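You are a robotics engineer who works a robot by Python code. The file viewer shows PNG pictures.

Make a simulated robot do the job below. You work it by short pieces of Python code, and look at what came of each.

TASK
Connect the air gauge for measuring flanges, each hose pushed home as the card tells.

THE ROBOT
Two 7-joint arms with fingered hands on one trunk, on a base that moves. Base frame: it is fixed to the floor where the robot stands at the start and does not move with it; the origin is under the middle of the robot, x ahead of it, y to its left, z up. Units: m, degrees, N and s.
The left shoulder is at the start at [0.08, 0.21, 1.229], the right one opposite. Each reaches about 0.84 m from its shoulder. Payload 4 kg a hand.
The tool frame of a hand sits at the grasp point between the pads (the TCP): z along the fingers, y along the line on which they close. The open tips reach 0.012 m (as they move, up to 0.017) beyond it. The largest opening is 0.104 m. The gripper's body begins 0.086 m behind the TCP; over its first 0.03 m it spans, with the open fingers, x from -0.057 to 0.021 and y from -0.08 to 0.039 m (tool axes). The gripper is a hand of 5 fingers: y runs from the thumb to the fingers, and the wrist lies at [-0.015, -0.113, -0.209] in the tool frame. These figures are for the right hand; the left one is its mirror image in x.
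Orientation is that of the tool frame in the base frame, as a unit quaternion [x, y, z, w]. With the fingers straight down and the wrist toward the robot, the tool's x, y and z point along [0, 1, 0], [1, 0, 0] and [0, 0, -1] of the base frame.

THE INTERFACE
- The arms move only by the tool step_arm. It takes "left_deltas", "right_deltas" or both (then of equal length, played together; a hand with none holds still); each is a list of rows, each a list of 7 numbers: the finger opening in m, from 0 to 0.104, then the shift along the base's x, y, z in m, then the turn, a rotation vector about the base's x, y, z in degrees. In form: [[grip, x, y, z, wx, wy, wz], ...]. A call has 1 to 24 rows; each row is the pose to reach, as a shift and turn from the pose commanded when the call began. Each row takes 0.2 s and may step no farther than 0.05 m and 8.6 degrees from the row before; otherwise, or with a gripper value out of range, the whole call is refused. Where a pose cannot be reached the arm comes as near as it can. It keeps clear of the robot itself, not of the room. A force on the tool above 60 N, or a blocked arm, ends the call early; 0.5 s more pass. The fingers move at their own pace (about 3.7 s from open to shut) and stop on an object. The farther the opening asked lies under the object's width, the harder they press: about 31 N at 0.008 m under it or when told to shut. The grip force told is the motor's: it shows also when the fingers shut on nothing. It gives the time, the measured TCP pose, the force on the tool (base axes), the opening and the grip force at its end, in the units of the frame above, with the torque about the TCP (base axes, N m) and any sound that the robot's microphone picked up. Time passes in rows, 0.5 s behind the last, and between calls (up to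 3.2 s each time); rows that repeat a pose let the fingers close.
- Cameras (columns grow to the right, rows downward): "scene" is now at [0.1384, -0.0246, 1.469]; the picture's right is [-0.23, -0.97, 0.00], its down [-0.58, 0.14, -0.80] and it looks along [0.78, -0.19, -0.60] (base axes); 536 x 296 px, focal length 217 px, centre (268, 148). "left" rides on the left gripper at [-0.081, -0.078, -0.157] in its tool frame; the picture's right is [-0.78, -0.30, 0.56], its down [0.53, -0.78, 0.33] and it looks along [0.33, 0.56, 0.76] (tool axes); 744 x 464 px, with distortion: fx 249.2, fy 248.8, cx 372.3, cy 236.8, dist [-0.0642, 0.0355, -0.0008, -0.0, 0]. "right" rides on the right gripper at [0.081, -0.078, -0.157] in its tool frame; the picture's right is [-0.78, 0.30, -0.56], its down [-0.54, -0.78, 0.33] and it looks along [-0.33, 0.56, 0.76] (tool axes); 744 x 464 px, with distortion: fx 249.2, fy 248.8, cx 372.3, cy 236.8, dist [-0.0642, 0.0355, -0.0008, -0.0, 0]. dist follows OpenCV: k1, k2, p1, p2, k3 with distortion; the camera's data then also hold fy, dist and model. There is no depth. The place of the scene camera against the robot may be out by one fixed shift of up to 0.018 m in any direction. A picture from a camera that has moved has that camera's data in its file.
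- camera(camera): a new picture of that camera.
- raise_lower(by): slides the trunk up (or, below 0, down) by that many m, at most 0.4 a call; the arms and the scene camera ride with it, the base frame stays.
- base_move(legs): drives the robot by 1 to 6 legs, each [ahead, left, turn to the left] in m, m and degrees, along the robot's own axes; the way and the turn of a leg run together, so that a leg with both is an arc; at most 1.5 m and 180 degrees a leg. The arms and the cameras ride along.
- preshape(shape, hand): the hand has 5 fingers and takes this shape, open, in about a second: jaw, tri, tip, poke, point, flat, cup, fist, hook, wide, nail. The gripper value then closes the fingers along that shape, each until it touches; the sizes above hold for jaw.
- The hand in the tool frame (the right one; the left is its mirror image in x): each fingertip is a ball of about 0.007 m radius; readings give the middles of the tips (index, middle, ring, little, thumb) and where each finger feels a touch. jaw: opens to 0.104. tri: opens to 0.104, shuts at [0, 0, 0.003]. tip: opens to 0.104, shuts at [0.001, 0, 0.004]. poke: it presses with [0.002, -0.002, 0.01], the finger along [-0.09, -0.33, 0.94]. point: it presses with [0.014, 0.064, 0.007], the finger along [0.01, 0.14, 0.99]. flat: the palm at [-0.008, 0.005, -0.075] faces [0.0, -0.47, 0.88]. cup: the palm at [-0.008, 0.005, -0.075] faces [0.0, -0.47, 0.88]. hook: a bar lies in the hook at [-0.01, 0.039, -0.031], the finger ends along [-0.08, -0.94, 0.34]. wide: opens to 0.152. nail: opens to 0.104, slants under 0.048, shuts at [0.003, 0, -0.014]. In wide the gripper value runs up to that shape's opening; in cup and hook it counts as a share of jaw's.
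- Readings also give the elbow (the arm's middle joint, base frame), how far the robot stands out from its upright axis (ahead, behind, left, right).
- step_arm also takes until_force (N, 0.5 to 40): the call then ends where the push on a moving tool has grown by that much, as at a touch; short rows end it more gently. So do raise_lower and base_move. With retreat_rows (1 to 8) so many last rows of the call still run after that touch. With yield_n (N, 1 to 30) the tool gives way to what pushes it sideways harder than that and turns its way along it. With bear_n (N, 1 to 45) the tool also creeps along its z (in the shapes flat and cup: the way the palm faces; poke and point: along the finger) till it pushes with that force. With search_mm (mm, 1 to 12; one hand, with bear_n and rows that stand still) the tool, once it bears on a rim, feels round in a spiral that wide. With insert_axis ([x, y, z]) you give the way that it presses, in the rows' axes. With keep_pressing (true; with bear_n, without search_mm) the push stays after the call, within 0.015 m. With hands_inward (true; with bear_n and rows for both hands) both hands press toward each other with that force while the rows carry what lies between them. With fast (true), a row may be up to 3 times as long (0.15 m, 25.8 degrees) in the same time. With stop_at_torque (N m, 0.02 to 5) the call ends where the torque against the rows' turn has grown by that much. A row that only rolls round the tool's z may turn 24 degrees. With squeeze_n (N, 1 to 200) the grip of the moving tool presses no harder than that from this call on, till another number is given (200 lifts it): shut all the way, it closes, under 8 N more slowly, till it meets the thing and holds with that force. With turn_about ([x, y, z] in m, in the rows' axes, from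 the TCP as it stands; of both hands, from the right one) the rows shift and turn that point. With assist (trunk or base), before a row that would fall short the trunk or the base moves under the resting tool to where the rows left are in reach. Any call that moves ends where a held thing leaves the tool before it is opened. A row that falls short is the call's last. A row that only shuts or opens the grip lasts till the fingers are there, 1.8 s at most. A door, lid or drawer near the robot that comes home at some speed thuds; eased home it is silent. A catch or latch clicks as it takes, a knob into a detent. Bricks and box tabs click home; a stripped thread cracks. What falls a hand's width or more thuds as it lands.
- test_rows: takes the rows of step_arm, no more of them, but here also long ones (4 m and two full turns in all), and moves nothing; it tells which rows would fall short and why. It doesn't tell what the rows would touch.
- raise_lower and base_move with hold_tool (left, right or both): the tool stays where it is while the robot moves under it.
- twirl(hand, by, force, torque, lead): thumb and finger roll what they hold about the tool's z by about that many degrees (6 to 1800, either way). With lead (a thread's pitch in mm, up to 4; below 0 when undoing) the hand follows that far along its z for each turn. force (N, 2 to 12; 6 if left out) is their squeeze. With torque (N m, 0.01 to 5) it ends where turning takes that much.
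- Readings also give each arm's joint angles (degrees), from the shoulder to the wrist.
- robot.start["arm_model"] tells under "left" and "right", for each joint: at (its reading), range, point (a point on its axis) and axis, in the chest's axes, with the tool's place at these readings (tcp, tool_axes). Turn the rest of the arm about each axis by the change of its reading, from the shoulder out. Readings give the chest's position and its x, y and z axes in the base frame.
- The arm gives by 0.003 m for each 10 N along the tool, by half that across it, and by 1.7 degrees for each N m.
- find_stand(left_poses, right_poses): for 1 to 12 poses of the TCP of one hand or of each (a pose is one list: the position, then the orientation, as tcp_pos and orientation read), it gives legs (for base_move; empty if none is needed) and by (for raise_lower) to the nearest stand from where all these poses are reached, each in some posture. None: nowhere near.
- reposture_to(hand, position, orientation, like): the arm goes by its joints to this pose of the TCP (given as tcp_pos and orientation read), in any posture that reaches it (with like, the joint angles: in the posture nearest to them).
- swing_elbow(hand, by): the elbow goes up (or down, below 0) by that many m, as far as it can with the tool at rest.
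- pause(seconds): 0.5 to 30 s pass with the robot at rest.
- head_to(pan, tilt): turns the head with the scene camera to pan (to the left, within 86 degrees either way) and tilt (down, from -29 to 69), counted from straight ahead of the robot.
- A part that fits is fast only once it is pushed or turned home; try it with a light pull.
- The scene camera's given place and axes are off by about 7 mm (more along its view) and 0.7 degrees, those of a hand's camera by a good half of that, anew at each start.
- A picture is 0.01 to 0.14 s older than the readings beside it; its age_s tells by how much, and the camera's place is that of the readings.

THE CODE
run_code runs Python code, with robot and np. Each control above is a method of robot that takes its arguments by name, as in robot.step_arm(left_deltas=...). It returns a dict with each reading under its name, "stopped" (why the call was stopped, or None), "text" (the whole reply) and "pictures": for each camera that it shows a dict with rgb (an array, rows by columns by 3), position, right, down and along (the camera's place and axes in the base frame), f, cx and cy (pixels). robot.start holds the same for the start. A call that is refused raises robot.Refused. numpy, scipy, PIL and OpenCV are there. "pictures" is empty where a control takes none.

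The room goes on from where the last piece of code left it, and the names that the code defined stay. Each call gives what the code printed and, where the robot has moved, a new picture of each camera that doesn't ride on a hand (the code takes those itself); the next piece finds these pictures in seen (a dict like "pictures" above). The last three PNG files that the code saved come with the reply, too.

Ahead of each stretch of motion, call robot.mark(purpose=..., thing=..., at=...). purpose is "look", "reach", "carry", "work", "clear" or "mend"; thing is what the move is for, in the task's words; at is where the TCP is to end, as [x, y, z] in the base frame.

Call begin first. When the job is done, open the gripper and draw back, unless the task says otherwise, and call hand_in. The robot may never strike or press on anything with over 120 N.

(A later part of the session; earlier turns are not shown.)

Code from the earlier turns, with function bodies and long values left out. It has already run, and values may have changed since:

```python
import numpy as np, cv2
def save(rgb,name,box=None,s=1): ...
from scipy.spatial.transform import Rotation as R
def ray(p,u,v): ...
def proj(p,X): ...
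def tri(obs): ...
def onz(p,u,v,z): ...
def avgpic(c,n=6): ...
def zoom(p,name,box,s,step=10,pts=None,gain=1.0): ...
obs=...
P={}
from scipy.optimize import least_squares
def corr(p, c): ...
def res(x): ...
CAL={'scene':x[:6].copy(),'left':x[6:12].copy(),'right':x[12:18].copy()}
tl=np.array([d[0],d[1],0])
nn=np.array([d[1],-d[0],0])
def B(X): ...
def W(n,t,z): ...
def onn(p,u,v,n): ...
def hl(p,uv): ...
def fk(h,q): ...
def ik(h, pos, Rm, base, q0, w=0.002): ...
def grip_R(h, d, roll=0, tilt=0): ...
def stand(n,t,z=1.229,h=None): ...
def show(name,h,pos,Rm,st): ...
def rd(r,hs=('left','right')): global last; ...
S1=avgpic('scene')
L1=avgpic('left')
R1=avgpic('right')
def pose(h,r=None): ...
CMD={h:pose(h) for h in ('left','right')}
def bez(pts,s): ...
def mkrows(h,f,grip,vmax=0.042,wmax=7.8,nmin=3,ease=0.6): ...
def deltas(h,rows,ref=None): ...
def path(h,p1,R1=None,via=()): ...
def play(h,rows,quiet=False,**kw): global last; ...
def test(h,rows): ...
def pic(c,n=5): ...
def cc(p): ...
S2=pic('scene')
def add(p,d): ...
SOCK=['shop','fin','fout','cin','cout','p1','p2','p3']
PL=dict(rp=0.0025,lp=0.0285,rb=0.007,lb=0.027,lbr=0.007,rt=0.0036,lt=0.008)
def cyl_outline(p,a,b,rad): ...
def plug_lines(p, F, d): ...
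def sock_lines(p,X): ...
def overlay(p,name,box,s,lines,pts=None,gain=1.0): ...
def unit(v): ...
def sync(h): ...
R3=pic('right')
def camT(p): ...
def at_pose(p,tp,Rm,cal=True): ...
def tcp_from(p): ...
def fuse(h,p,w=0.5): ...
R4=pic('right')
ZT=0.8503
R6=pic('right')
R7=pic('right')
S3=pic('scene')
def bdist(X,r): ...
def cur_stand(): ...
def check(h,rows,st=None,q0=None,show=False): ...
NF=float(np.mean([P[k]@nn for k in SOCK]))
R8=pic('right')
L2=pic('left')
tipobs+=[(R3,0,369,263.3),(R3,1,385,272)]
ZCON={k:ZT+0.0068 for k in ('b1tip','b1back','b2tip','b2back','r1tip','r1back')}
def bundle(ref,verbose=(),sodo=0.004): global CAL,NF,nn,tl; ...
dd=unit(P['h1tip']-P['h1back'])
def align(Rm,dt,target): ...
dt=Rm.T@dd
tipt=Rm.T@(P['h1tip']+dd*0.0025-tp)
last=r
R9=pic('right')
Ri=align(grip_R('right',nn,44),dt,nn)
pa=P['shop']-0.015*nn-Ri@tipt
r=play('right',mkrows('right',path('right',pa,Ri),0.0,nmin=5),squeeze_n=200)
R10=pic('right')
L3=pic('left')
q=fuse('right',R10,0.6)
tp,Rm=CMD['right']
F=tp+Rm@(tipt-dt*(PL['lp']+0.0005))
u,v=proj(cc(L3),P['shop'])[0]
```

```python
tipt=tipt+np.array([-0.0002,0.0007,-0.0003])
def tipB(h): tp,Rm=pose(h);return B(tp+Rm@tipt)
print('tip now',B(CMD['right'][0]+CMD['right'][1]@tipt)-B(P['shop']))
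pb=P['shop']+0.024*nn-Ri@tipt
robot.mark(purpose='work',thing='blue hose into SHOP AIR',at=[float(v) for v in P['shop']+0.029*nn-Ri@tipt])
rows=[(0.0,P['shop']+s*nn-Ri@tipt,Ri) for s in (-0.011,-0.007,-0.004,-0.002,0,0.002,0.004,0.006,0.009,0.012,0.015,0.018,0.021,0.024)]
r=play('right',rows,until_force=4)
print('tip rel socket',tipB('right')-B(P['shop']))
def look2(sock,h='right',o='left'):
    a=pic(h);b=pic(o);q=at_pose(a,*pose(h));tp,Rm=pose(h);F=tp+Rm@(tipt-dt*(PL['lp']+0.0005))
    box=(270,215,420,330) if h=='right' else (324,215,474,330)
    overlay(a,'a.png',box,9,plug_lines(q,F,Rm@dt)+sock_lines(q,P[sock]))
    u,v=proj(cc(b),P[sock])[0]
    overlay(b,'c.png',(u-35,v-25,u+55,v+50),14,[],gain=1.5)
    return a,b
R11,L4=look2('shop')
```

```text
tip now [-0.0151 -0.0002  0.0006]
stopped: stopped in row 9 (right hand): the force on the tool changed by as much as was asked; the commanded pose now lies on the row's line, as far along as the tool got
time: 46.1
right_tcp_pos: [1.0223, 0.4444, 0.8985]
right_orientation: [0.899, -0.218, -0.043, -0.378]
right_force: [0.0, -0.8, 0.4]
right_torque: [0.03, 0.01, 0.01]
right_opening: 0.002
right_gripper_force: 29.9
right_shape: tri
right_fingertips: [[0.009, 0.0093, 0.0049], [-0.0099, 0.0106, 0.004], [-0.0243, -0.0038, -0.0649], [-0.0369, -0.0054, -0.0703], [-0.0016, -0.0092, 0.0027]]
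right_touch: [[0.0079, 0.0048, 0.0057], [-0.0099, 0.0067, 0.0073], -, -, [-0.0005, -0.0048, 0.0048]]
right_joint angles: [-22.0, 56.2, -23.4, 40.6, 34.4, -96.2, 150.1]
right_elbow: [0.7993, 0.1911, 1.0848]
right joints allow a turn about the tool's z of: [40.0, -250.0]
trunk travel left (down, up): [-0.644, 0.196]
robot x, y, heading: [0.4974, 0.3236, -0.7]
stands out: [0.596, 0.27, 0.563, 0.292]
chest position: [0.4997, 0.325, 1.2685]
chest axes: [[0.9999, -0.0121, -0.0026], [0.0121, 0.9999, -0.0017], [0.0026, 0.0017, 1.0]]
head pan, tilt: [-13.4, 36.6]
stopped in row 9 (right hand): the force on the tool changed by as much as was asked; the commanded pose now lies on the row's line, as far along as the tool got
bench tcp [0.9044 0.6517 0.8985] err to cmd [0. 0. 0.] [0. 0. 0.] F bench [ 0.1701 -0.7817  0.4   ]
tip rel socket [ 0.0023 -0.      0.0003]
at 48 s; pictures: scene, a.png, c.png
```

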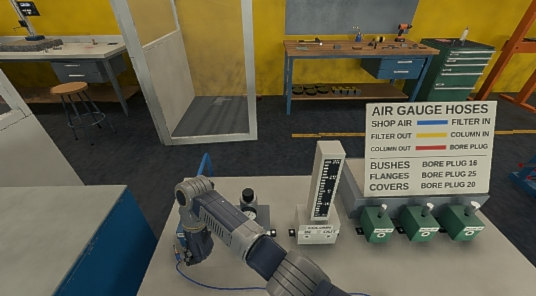

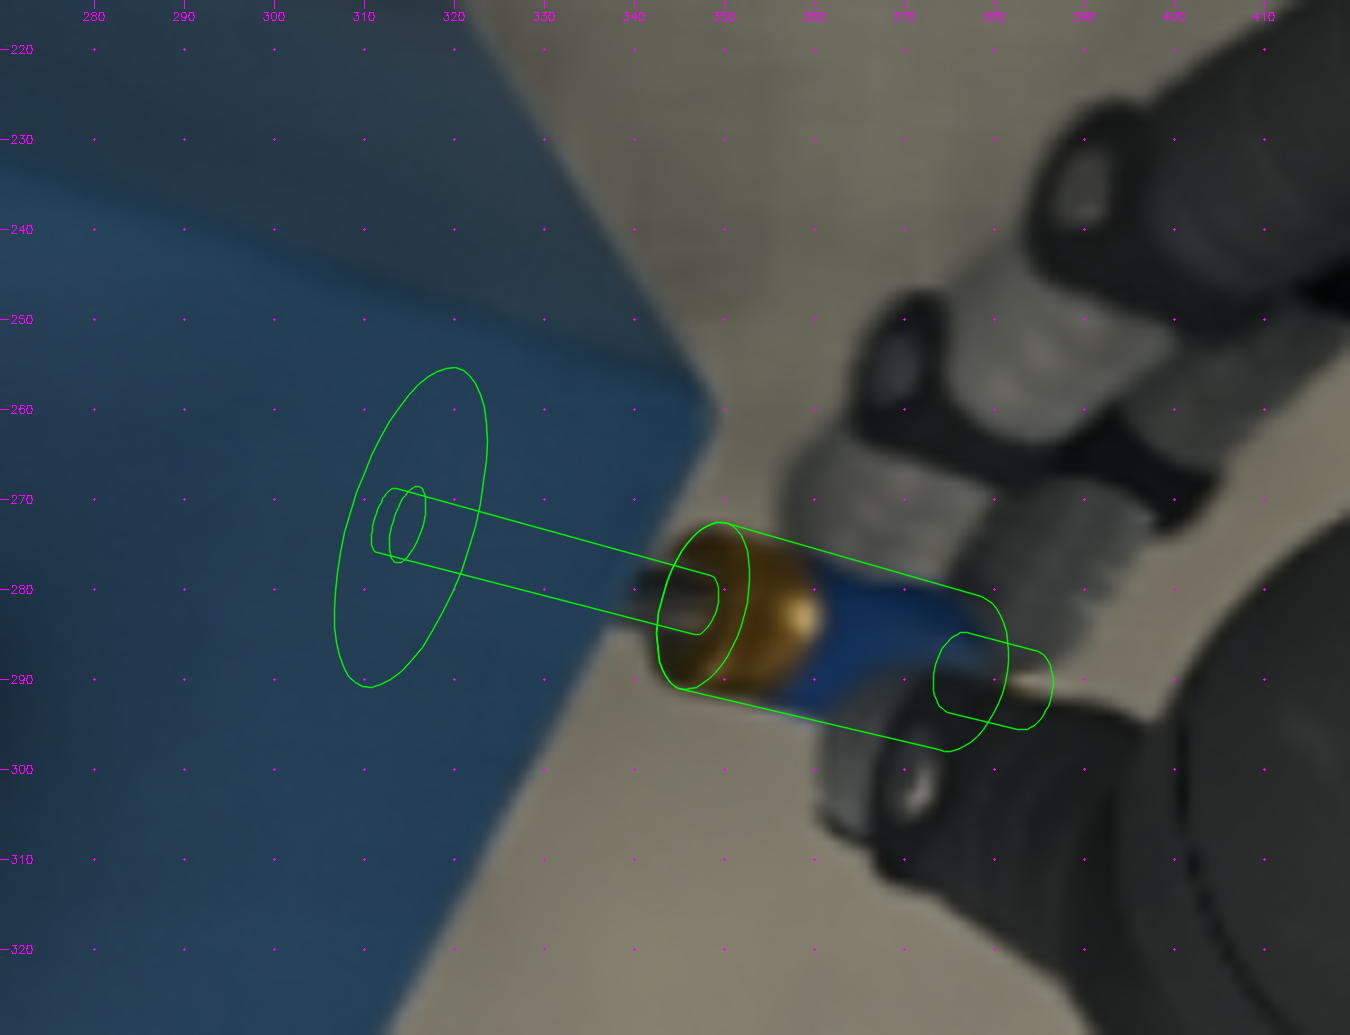

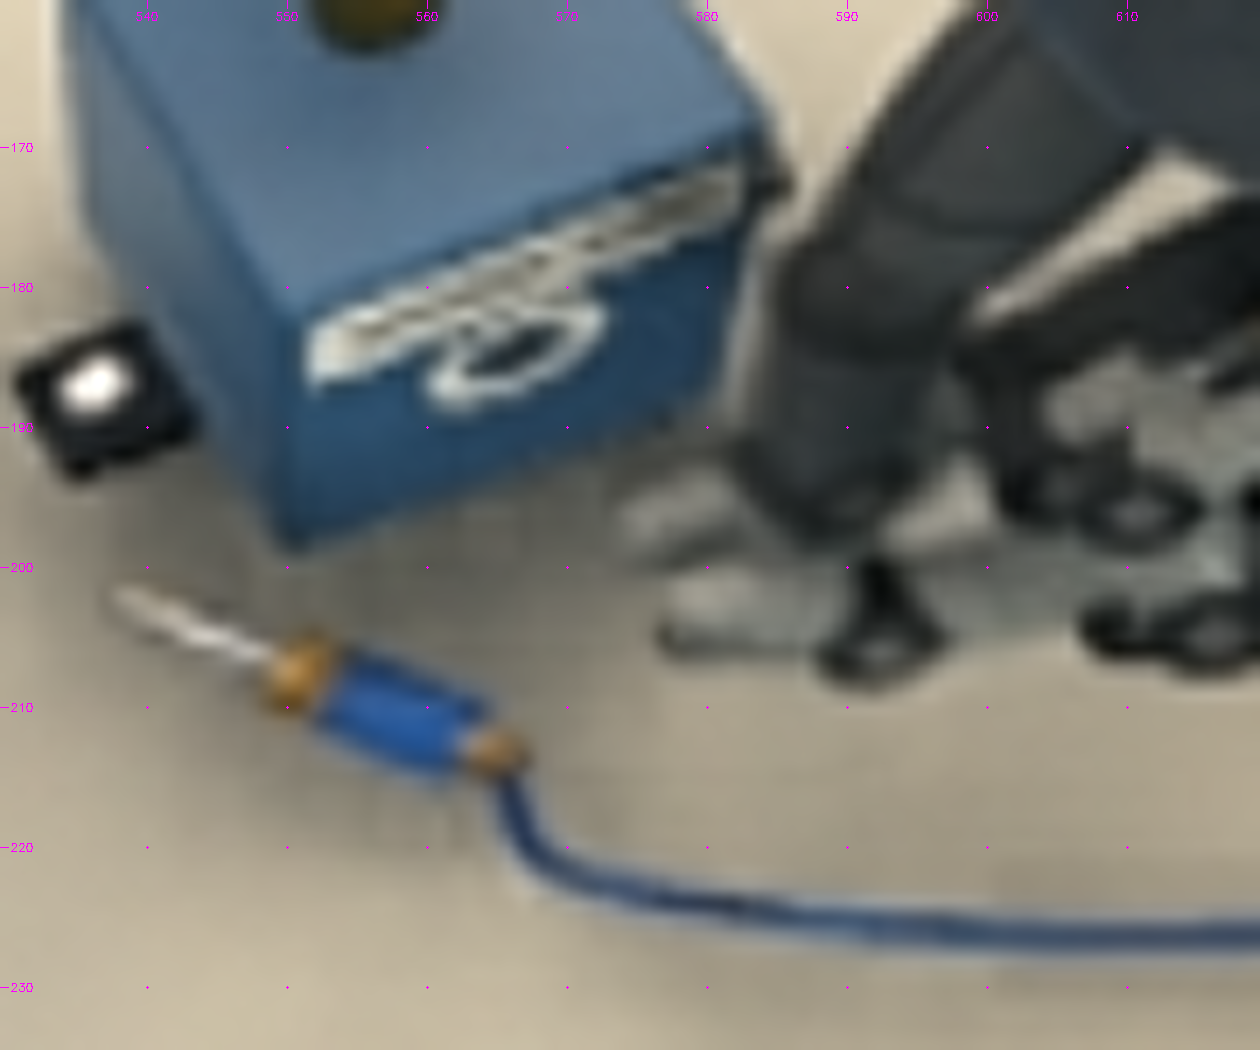

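```python
R12=pic('right');L5=pic('left');S5=pic('scene')
for p in (R12,L5,S5):p['st']=2
save(R12['rgb'],'a.png',None,1.8);zoom(L5,'b.png',(480,80,744,300),5)
q=cc(L5);off=np.array([565.9,184.9])-proj(q,P['shop'])[0];print(off)
A=onz(q,*(np.array([537.5,201.8])-off),ZT+.007);Bk=onz(q,*(np.array([565.7,213.5])-off),ZT+.007);print(B(A),B(Bk),np.linalg.norm(A-Bk),B(unit(A-Bk)))
print(robot.test_rows(right_deltas=[[0.0,0,0,0,0,0,0]])['text'])
```

```text
[ 0.3078 -0.3248]
[0.9568 0.7113 0.8573] [0.9051 0.6746 0.8573] 0.06338285968446593 [0.8157 0.5785 0.    ]
every row is in reach
right fingertips at the last pose, as now bent (base frame): [[1.032, 0.439, 0.892], [1.013, 0.448, 0.903], [0.997, 0.416, 0.95], [0.987, 0.417, 0.958], [1.02, 0.44, 0.893]]
at 54 s; pictures: scene, a.png, b.png
```

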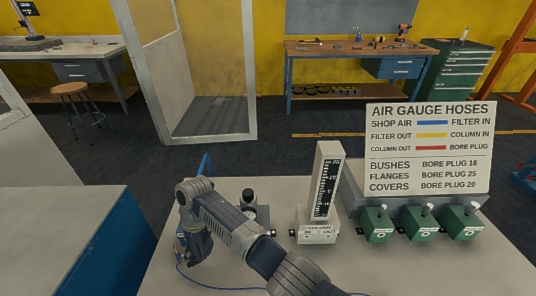

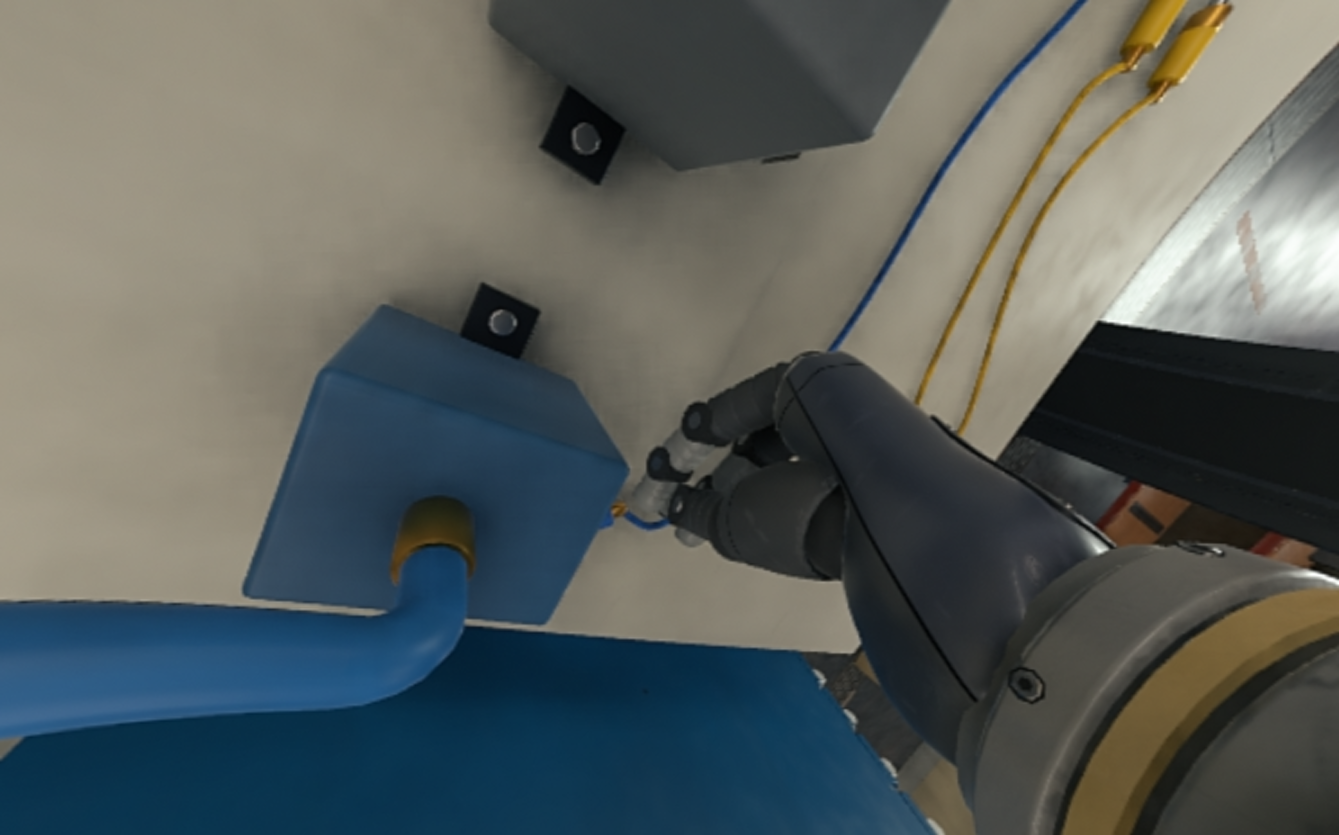

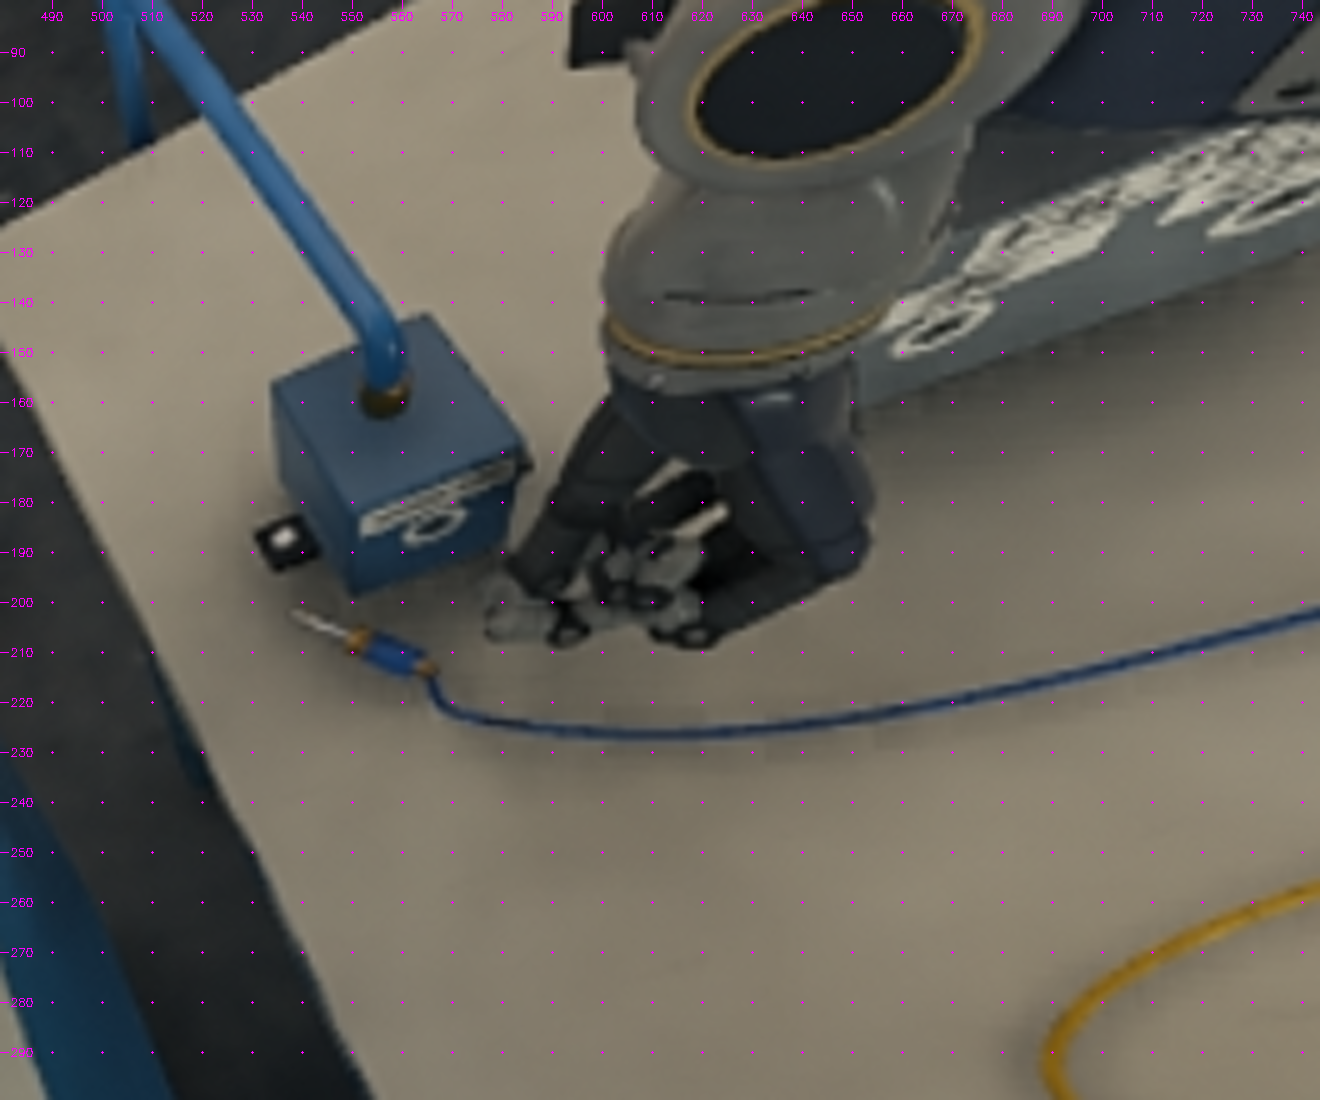

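```python
tp,Rm=R6['tcp'];qa=at_pose(R7,tp,Rm);qs=cc(S3)
for k,(a,b) in dict(DIP=[(371.5,252.5),(414,242)],PIP=[(391.5,232.5),(414,234.5)],IP=[(367.8,303),(429.5,253.5)],pintip=[(315,259.5),(408.3,256.7)]).items():
    X,e=tri([(qa,*a),(qs,*b)]);print(k,Rm.T@(X-tp),np.round(e,4))
# thumb ball
X,e=tri([(qa,425,305),(qs,442,245)]);print('thenar',Rm.T@(X-tp),e)
print('shop top fr',B(onn(R8['fit'],227,152,NF+0.001)),'top fl',B(onn(R8['fit'],169,248,NF+0.001)))
print('pipe elbow',B(tri([(L1['fit'],542.5,122.5),(R1['fit'],66,91),(S1['fit'],185,191)])[0]))
zoom(R3,'a.png',(330,180,520,380),6)
zoom(S2,'b.png',(395,200,500,280),12,gain=1.6)
a=np.radians(20);dR=W(np.cos(a),np.sin(a),0)
b0=B([*last['robot x, y, heading'][:2],0]);print(b0)
for hd,dt_,z in [(-0.7,0,1.268),(15,0.0,1.23),(20,0.02,1.23),(25,0.02,1.23),(30,0.02,1.268)]:
    st=stand(b0[0],b0[1]+dt_,z,hd);print(hd,end=' ')
    check('right',[(0,W(0.916,0.682,0.862),grip_R('right',dR,1))],st=st)
a=np.radians(15);dL=W(np.cos(a),np.sin(a),0)
rows=mkrows('left',path('left',W(0.919,0.686,0.862),grip_R('left',dL,2,5),via=[W(0.8,0.75,1.0)]),0.025)
check('left',rows);test('left',rows)
```

```text
DIP [ 0.0162  0.0177 -0.0118] [0.0009 0.0009]
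PIP [ 0.0165  0.0275 -0.0327] [0.0008 0.0008]
IP [ 0.0103 -0.0222 -0.0203] [0.0007 0.0007]
pintip [ 0.0491 -0.0046  0.0046] [0.0002 0.0002]
thenar [ 0.0057 -0.0285 -0.069 ] [0.0002622331313610172, 0.00026223313136121277]
shop top fr [0.9531 0.6254 0.9323] top fl [0.9531 0.6847 0.9321]
pipe elbow [1.0014 0.6536 0.9729]
[0.4172 0.422  0.    ]
-0.7 {'cam': (np.float64(0.069), 'cab', 0), 'wrist': (np.float64(0.094), 'pipe', 0), 'w6': (np.float64(0.128), 'cab', 0), 'fore': (np.float64(0.159), 'reg', 0), 'elbow': (np.float64(0.204), 'reg', 0), 'palm': (np.float64(0.048), 'shop', 0), 'knuckle': (np.float64(0.003), 'shop', 0)} q [-46.  71. -44.   4.  17. -88. 133.] 0.03
15 {'cam': (np.float64(0.069), 'cab', 0), 'wrist': (np.float64(0.078), 'shop', 0), 'w6': (np.float64(0.072), 'cab', 0), 'fore': (np.float64(0.154), 'reg', 0), 'elbow': (np.float64(0.157), 'reg', 0), 'palm': (np.float64(0.048), 'shop', 0), 'knuckle': (np.float64(0.003), 'shop', 0)} q [ -32.   73.  -43.    4.   16. -101.  133.] 0.002
20 {'cam': (np.float64(0.069), 'cab', 0), 'wrist': (np.float64(0.077), 'shop', 0), 'w6': (np.float64(0.068), 'cab', 0), 'fore': (np.float64(0.124), 'pipe', 0), 'elbow': (np.float64(0.106), 'reg', 0), 'palm': (np.float64(0.048), 'shop', 0), 'knuckle': (np.float64(0.003), 'shop', 0)} q [ -17.   63.  -46.   31.   16. -113.  137.] 0.0
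25 {'cam': (np.float64(0.069), 'cab', 0), 'wrist': (np.float64(0.077), 'shop', 0), 'w6': (np.float64(0.068), 'cab', 0), 'fore': (np.float64(0.111), 'pipe', 0), 'elbow': (np.float64(0.064), 'reg', 0), 'palm': (np.float64(0.048), 'shop', 0), 'knuckle': (np.float64(0.003), 'shop', 0)} q [  -3.   66.  -73.   40.   43. -113.  147.] 0.0
30 {'cam': (np.float64(0.069), 'cab', 0), 'wrist': (np.float64(0.077), 'shop', 0), 'w6': (np.float64(0.068), 'cab', 0), 'fore': (np.float64(0.113), 'pipe', 0), 'elbow': (np.float64(0.071), 'reg', 0), 'palm': (np.float64(0.048), 'shop', 0), 'knuckle': (np.float64(0.003), 'shop', 0)} q [   2.   57.  -63.   43.   29. -113.  145.] 0.0
{'cam': (np.float64(0.023), 'pipe', 18), 'wrist': (np.float64(0.039), 'pipe', 18), 'w6': (np.float64(0.027), 'reg', 18), 'fore': (np.float64(0.146), 'cab', 12), 'elbow': (np.float64(0.058), 'cab', 13), 'palm': (np.float64(0.03), 'shop', 18), 'knuckle': (np.float64(0.029), 'shop', 18)} q [  11.   57.  -78.   58.   30. -106.  139.] 0.0
19 rows; left hand would fall short: row 15, 16, 17, 18, 19 (row 15: the arm would meet the other arm; short by 0.008 m and 2.0 degrees; the last pose is in reach with the trunk moved by -0.3 m; with assist the robot looks for a place from which the rows are in reach)
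left fingertips at the last pose, as now bent (base frame): [[1.044, 0.531, 0.859], [1.027, 0.531, 0.856], [1.01, 0.532, 0.859], [0.993, 0.528, 0.877], [1.043, 0.414, 0.863]]
at 56 s; pictures: scene, a.png, b.png
```

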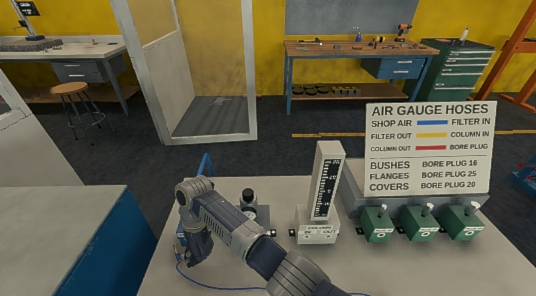

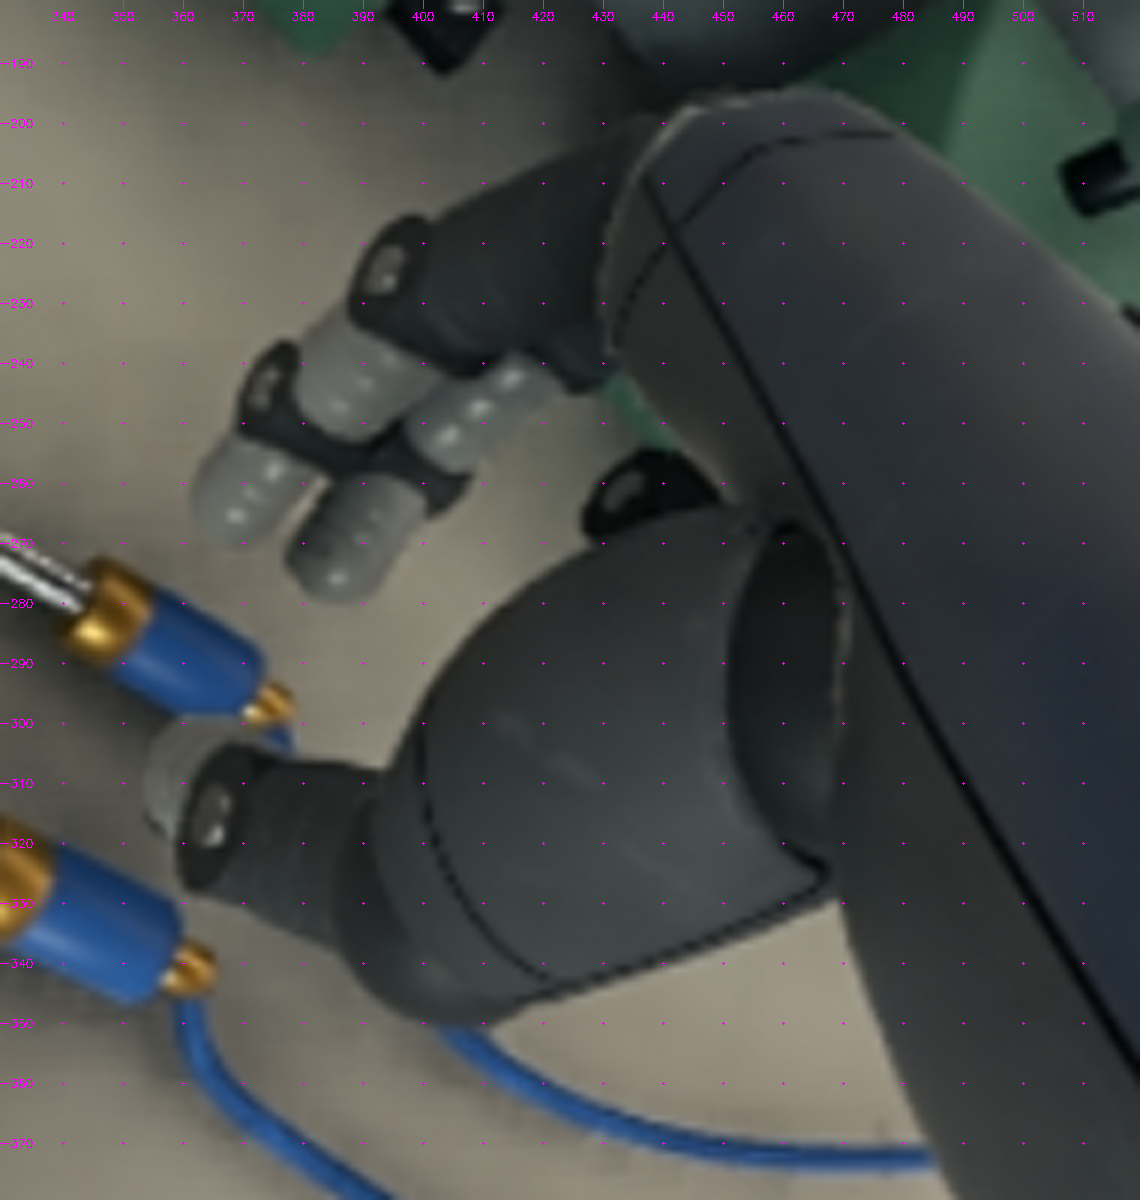

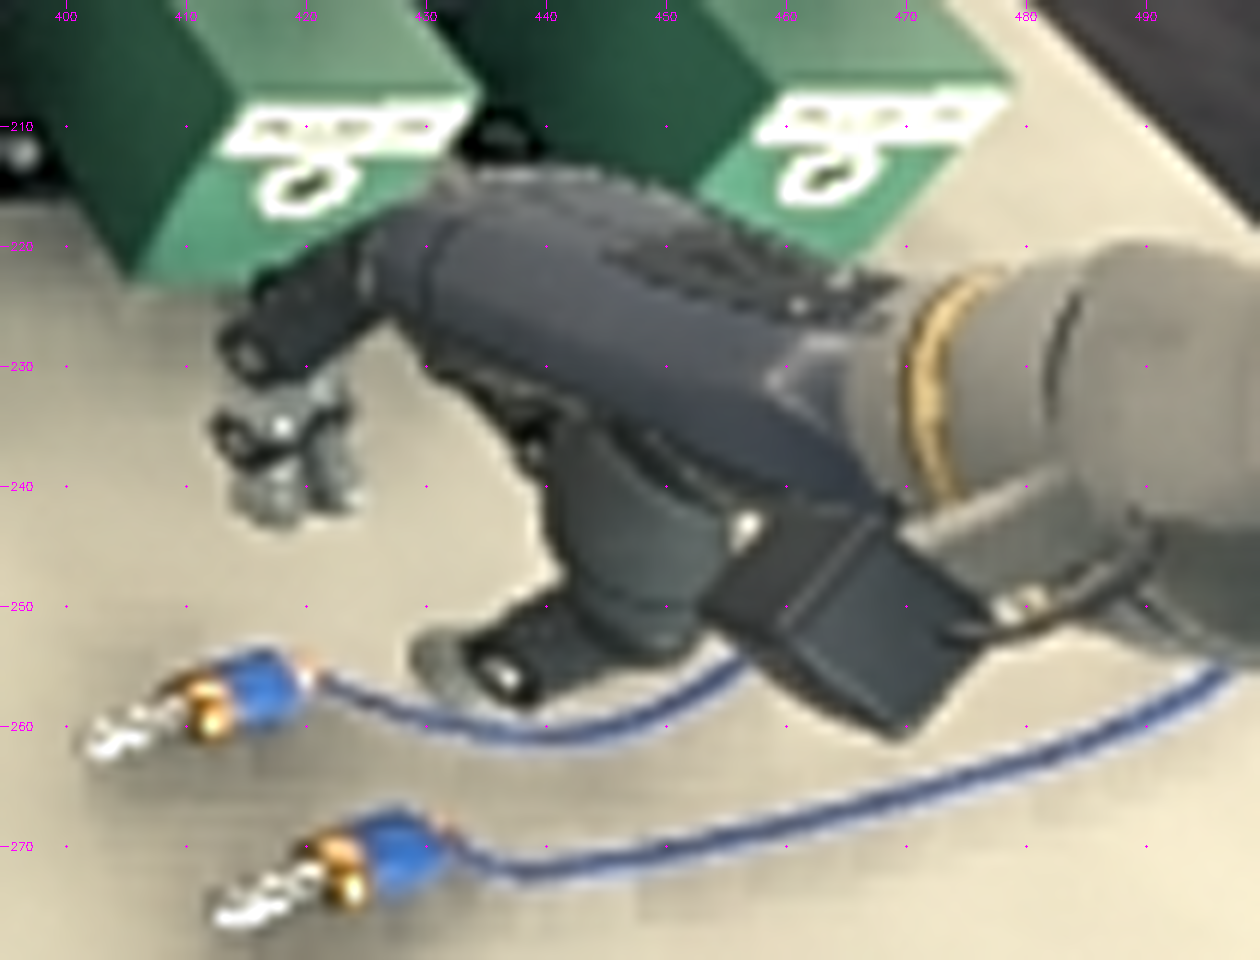

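```python
def resample(f,grip,n,ease=0.6,s0=0.0,s1=1.0):
    out=[]
    for i in range(1,n+1):
        u=np.clip((i/n-s0)/(s1-s0),0,1);s=(1-ease)*u+ease*(3*u*u-2*u**3);out.append((grip,*f(s)))
    return out
def play2(rl,rr,do=True,**kw):
    global last
    if not do:
        print(robot.test_rows(left_deltas=deltas('left',rl),right_deltas=deltas('right',rr))['text']);return
    r=robot.step_arm(left_deltas=deltas('left',rl),right_deltas=deltas('right',rr),**kw);rd(r)
    for h,ch in (('left',rl),('right',rr)):
        CMD[h]=pose(h,r) if r['stopped'] else (ch[-1][1].copy(),ch[-1][2].copy())
        print(h,B(pose(h)[0]),(pose(h)[0]-CMD[h][0])*1000)
    return r
a=np.radians(28);dL=W(np.cos(a),np.sin(a),0)
fl=path('left',W(0.845,0.69,0.915),grip_R('left',dL,2),via=[W(0.76,0.72,1.2)])
fr=path('right',W(0.775,0.39,0.96),grip_R('right',nn,58),via=[W(0.76,0.65,0.93),W(0.76,0.55,0.96)])
n=len(mkrows('left',fl,0.022));print(n,len(mkrows('right',fr,0.03)))
rl=resample(fl,0.022,n);rr=resample(fr,0.03,n,s1=0.95)
check('left',rl);check('right',rr);play2(rl,rr,False)
print(proj(at_pose(R12,*rr[-1][1:]),[P['shop'],P['shop']-0.1*nn,Bk]))
```

```text
18 11
{'cam': (np.float64(0.068), 'pipe', 17), 'wrist': (np.float64(0.102), 'pipe', 17), 'w6': (np.float64(0.076), 'reg', 17), 'fore': (np.float64(0.19), 'cab', 17), 'elbow': (np.float64(0.151), 'cab', 17), 'palm': (np.float64(0.102), 'pipe', 17), 'knuckle': (np.float64(0.112), 'shop', 17)} q [  19.   77. -104.   74.   72. -108.  164.] 0.0
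{'cam': (np.float64(0.033), 'reg', 4), 'wrist': (np.float64(0.062), 'reg', 0), 'w6': (np.float64(0.057), 'reg', 0), 'fore': (np.float64(0.071), 'reg', 0), 'elbow': (np.float64(0.058), 'bench', 13), 'palm': (np.float64(0.065), 'pipe', 0), 'knuckle': (np.float64(0.054), 'shop', 0)} q [  74.   16.  -80.  124.   40. -113.  129.] 0.0
left hand would fall short: row 8, 9, 10, 11, 12, 13, 14, 15, 16, 17, 18 (row 8: the arm would meet the robot's body; short by 0.027 m and 6.0 degrees; the last pose is in reach with the trunk moved by -0.1 m; with assist the robot looks for a place from which the rows are in reach)
left fingertips at the last pose, as now bent (base frame): [[0.959, 0.55, 0.911], [0.942, 0.546, 0.91], [0.926, 0.543, 0.914], [0.912, 0.537, 0.933], [0.985, 0.436, 0.916]]
right fingertips at the last pose, as now bent (base frame): [[0.852, 0.213, 0.955], [0.83, 0.218, 0.962], [0.805, 0.176, 0.996], [0.794, 0.174, 1.001], [0.84, 0.214, 0.954]]
[[108.8255 318.475 ]
 [196.9171 350.8209]
 [169.7001 318.9631]]
at 60 s; pictures: scene
```

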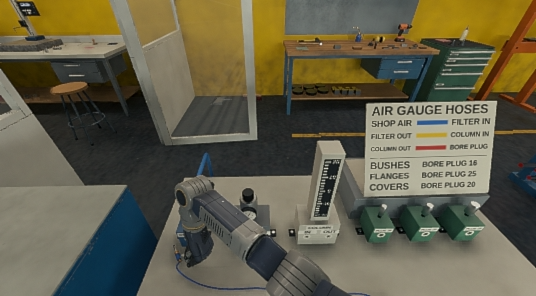

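```python
def dirB(al): a=np.radians(al);return W(np.cos(a),np.sin(a),0)
def ppath(h,pts,ars):
    # bezier in position and in (alpha, roll, tilt); the start's residual turn fades out
    p0,R0_=CMD[h];e=R.from_matrix(R0_@grip_R(h,dirB(ars[0][0]),*ars[0][1:]).T).as_rotvec()
    def f(s):
        a=bez(ars,s);return bez([p0,*pts],s),R.from_rotvec(e*(1-s)).as_matrix()@grip_R(h,dirB(a[0]),a[1],a[2])
    return f
def short(t):return ' | '.join(l for l in t['text'].split('\n') if 'fingertips at' not in l)
for al in (15,22,28):
  for hr in (2,20):
    fl=ppath('left',[W(0.8,0.78,1.15),W(0.855,0.70,0.915)],[(-78,0,0),(-40,25,0),(al-5,hr,0)])
    rl=resample(fl,0.022,18);rr=resample(fr,0.03,18,s1=0.95)
    rl+=[(0.022,W(0.915,0.688,0.885),grip_R('left',dirB(al),3)),(0.022,W(0.919,0.686,0.862),grip_R('left',dirB(al),3))];rr+=[rr[-1]]*2
    print(al,hr,short(robot.test_rows(left_deltas=deltas('left',rl),right_deltas=deltas('right',rr))));check('left',rl)
```

```text
15 2 every row is in reach
{'cam': (np.float64(0.016), 'pipe', 19), 'wrist': (np.float64(0.028), 'pipe', 19), 'w6': (np.float64(0.03), 'reg', 19), 'fore': (np.float64(0.147), 'pipe', 19), 'elbow': (np.float64(0.094), 'cab', 17), 'palm': (np.float64(0.026), 'shop', 19), 'knuckle': (np.float64(0.027), 'shop', 19)} q [  10.   65.  -90.   53.   48. -102.  140.] 0.0
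15 20 every row is in reach
{'cam': (np.float64(0.016), 'pipe', 19), 'wrist': (np.float64(0.028), 'pipe', 19), 'w6': (np.float64(0.03), 'reg', 19), 'fore': (np.float64(0.131), 'cab', 17), 'elbow': (np.float64(0.072), 'cab', 17), 'palm': (np.float64(0.026), 'shop', 19), 'knuckle': (np.float64(0.027), 'shop', 19)} q [  10.   66.  -90.   53.   49. -102.  140.] 0.0
22 2 every row is in reach
{'cam': (np.float64(0.014), 'pipe', 19), 'wrist': (np.float64(0.022), 'pipe', 19), 'w6': (np.float64(0.031), 'reg', 19), 'fore': (np.float64(0.142), 'pipe', 19), 'elbow': (np.float64(0.105), 'cab', 17), 'palm': (np.float64(0.023), 'shop', 19), 'knuckle': (np.float64(0.03), 'shop', 19)} q [   8.   67.  -91.   49.   53. -102.  145.] 0.0
22 20 every row is in reach
{'cam': (np.float64(0.014), 'pipe', 19), 'wrist': (np.float64(0.022), 'pipe', 19), 'w6': (np.float64(0.031), 'reg', 19), 'fore': (np.float64(0.131), 'cab', 17), 'elbow': (np.float64(0.071), 'cab', 17), 'palm': (np.float64(0.023), 'shop', 19), 'knuckle': (np.float64(0.03), 'shop', 19)} q [   8.   66.  -89.   49.   51. -103.  144.] 0.0
28 2 every row is in reach
{'cam': (np.float64(0.014), 'pipe', 19), 'wrist': (np.float64(0.016), 'pipe', 19), 'w6': (np.float64(0.033), 'reg', 19), 'fore': (np.float64(0.138), 'pipe', 19), 'elbow': (np.float64(0.113), 'cab', 17), 'palm': (np.float64(0.019), 'pipe', 19), 'knuckle': (np.float64(0.032), 'shop', 19)} q [   6.   68.  -92.   45.   58. -102.  148.] 0.0
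28 20 every row is in reach
{'cam': (np.float64(0.014), 'pipe', 19), 'wrist': (np.float64(0.016), 'pipe', 19), 'w6': (np.float64(0.033), 'reg', 19), 'fore': (np.float64(0.132), 'cab', 17), 'elbow': (np.float64(0.07), 'cab', 17), 'palm': (np.float64(0.019), 'pipe', 19), 'knuckle': (np.float64(0.032), 'shop', 19)} q [   6.   66.  -87.   45.   53. -104.  147.] 0.0
at 62 s; pictures: scene
```

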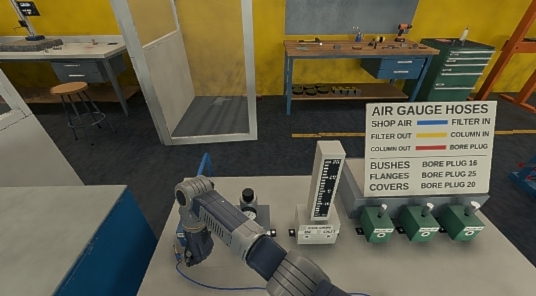

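```python
robot.mark(purpose='mend',thing='blue hose end that slipped onto the bench',at=[float(v) for v in W(0.919,0.686,0.862)])
r=robot.preshape(shape='tri',hand='left');last=r
fl=ppath('left',[W(0.8,0.78,1.15),W(0.852,0.695,0.912)],[(-78,0,0),(-40,25,0),(23,10,0)])
rl=resample(fl,0.022,19);rr=resample(fr,0.03,19,s1=0.9)
r=play2(rl,rr)
L6=pic('left',3);R13=pic('right',3)
for p in (L6,R13):p['st']=2
fuse('left',L6,0.8);fuse('right',R13,0.8)
save(L6['rgb'],'a.png',None,1.8);save(R13['rgb'],'b.png',None,1.8)
```

```text
stopped: None
time: 68.2
left_tcp_pos: [0.9784, 0.4985, 0.9148]
left_orientation: [-0.091, 0.992, -0.086, 0.006]
left_force: [-0.1, -0.7, -0.3]
left_torque: [0.03, 0.02, 0.02]
left_opening: 0.0219
left_gripper_force: 0.0
left_shape: tri
left_fingertips: [[-0.0095, 0.018, 0.0043], [0.0086, 0.0181, 0.0037], [0.025, -0.007, -0.0562], [0.038, -0.0072, -0.0603], [-0.0001, -0.0193, 0.0031]]
left_joint angles: [26.5, 77.7, -101.9, 80.6, 69.5, -101.7, 157.8]
left_elbow: [0.835, 0.678, 1.2102]
right_tcp_pos: [0.8398, 0.2156, 0.9591]
right_orientation: [0.87, -0.092, 0.049, -0.481]
right_force: [-0.4, -0.7, 0.5]
right_torque: [0.03, -0.03, -0.02]
right_opening: 0.0299
right_gripper_force: 0.1
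right_shape: tri
right_fingertips: [[0.0095, 0.022, 0.0041], [-0.0094, 0.0231, 0.0028], [-0.0247, -0.007, -0.0543], [-0.0374, -0.0076, -0.0622], [-0.0013, -0.0232, 0.0022]]
right_joint angles: [71.6, 14.4, -77.0, 123.9, 37.9, -114.8, 127.2]
right_elbow: [0.5746, 0.0389, 0.9747]
left joints allow a turn about the tool's z of: [360.0, -30.0]
right joints allow a turn about the tool's z of: [40.0, -90.0]
trunk travel left (down, up): [-0.644, 0.196]
robot x, y, heading: [0.4973, 0.3236, -0.7]
stands out: [0.533, 0.27, 0.426, 0.34]
chest position: [0.4992, 0.3221, 1.2676]
chest axes: [[0.9999, -0.012, -0.0024], [0.012, 0.9999, 0.0], [0.0024, 0.0, 1.0]]
head pan, tilt: [-13.4, 36.6]
left [0.85   0.6952 0.9148] [-1.9174  0.5977  2.8   ]
right [0.7747 0.3893 0.9591] [-0.4134 -0.6557 -0.9   ]
at 68 s; pictures: scene, a.png, b.png
```

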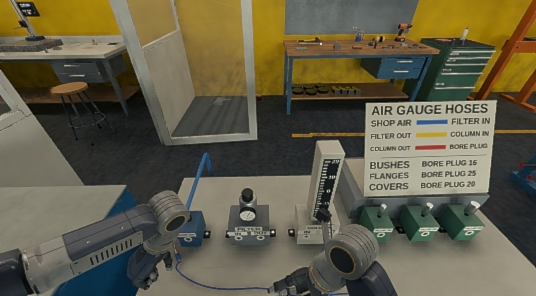

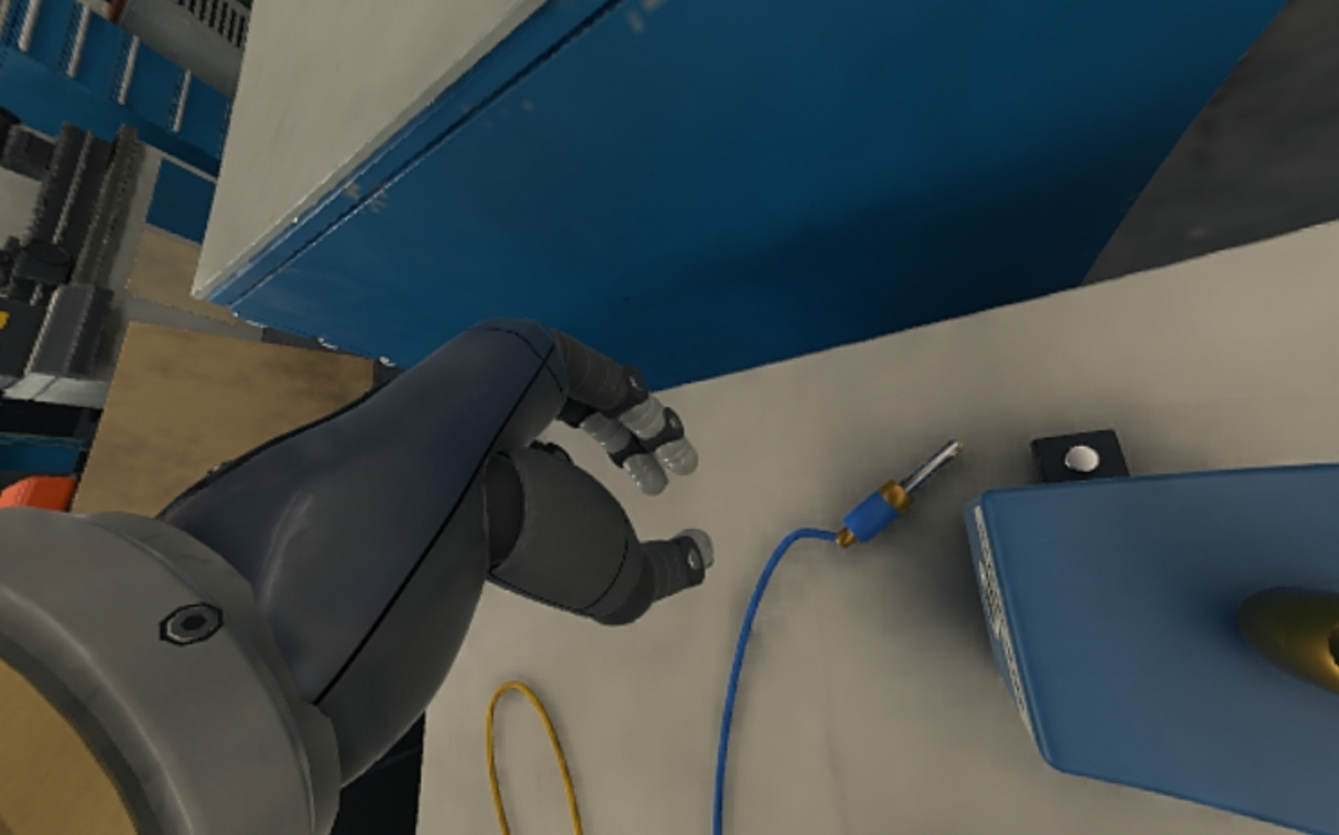

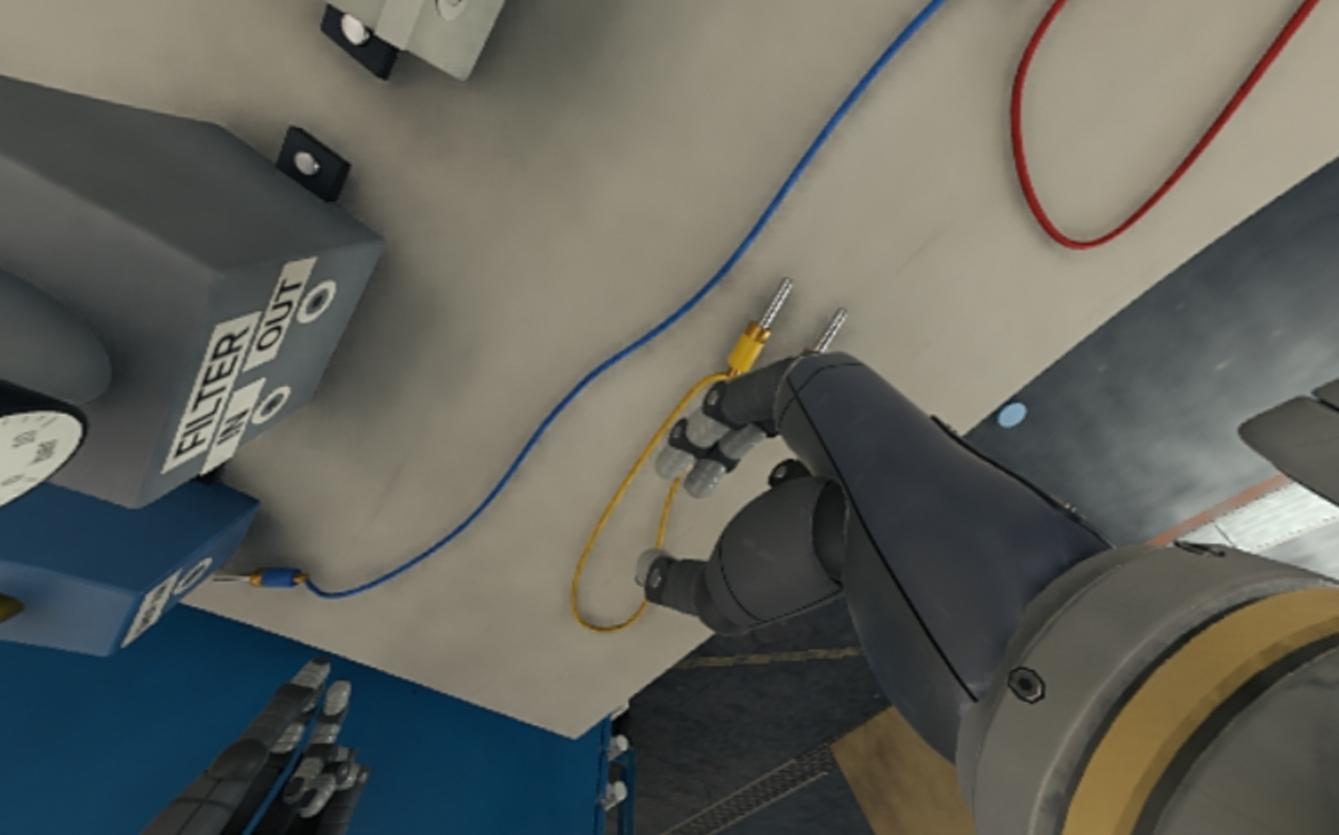

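```python
zoom(L6,'a.png',(335,220,635,325),4.7)
zoom(R13,'b.png',(50,130,230,410),4.6)
zoom(R13,'c.png',(140,0,490,215),4)
```

```text
at 68 s; pictures: a.png, b.png, c.png
```

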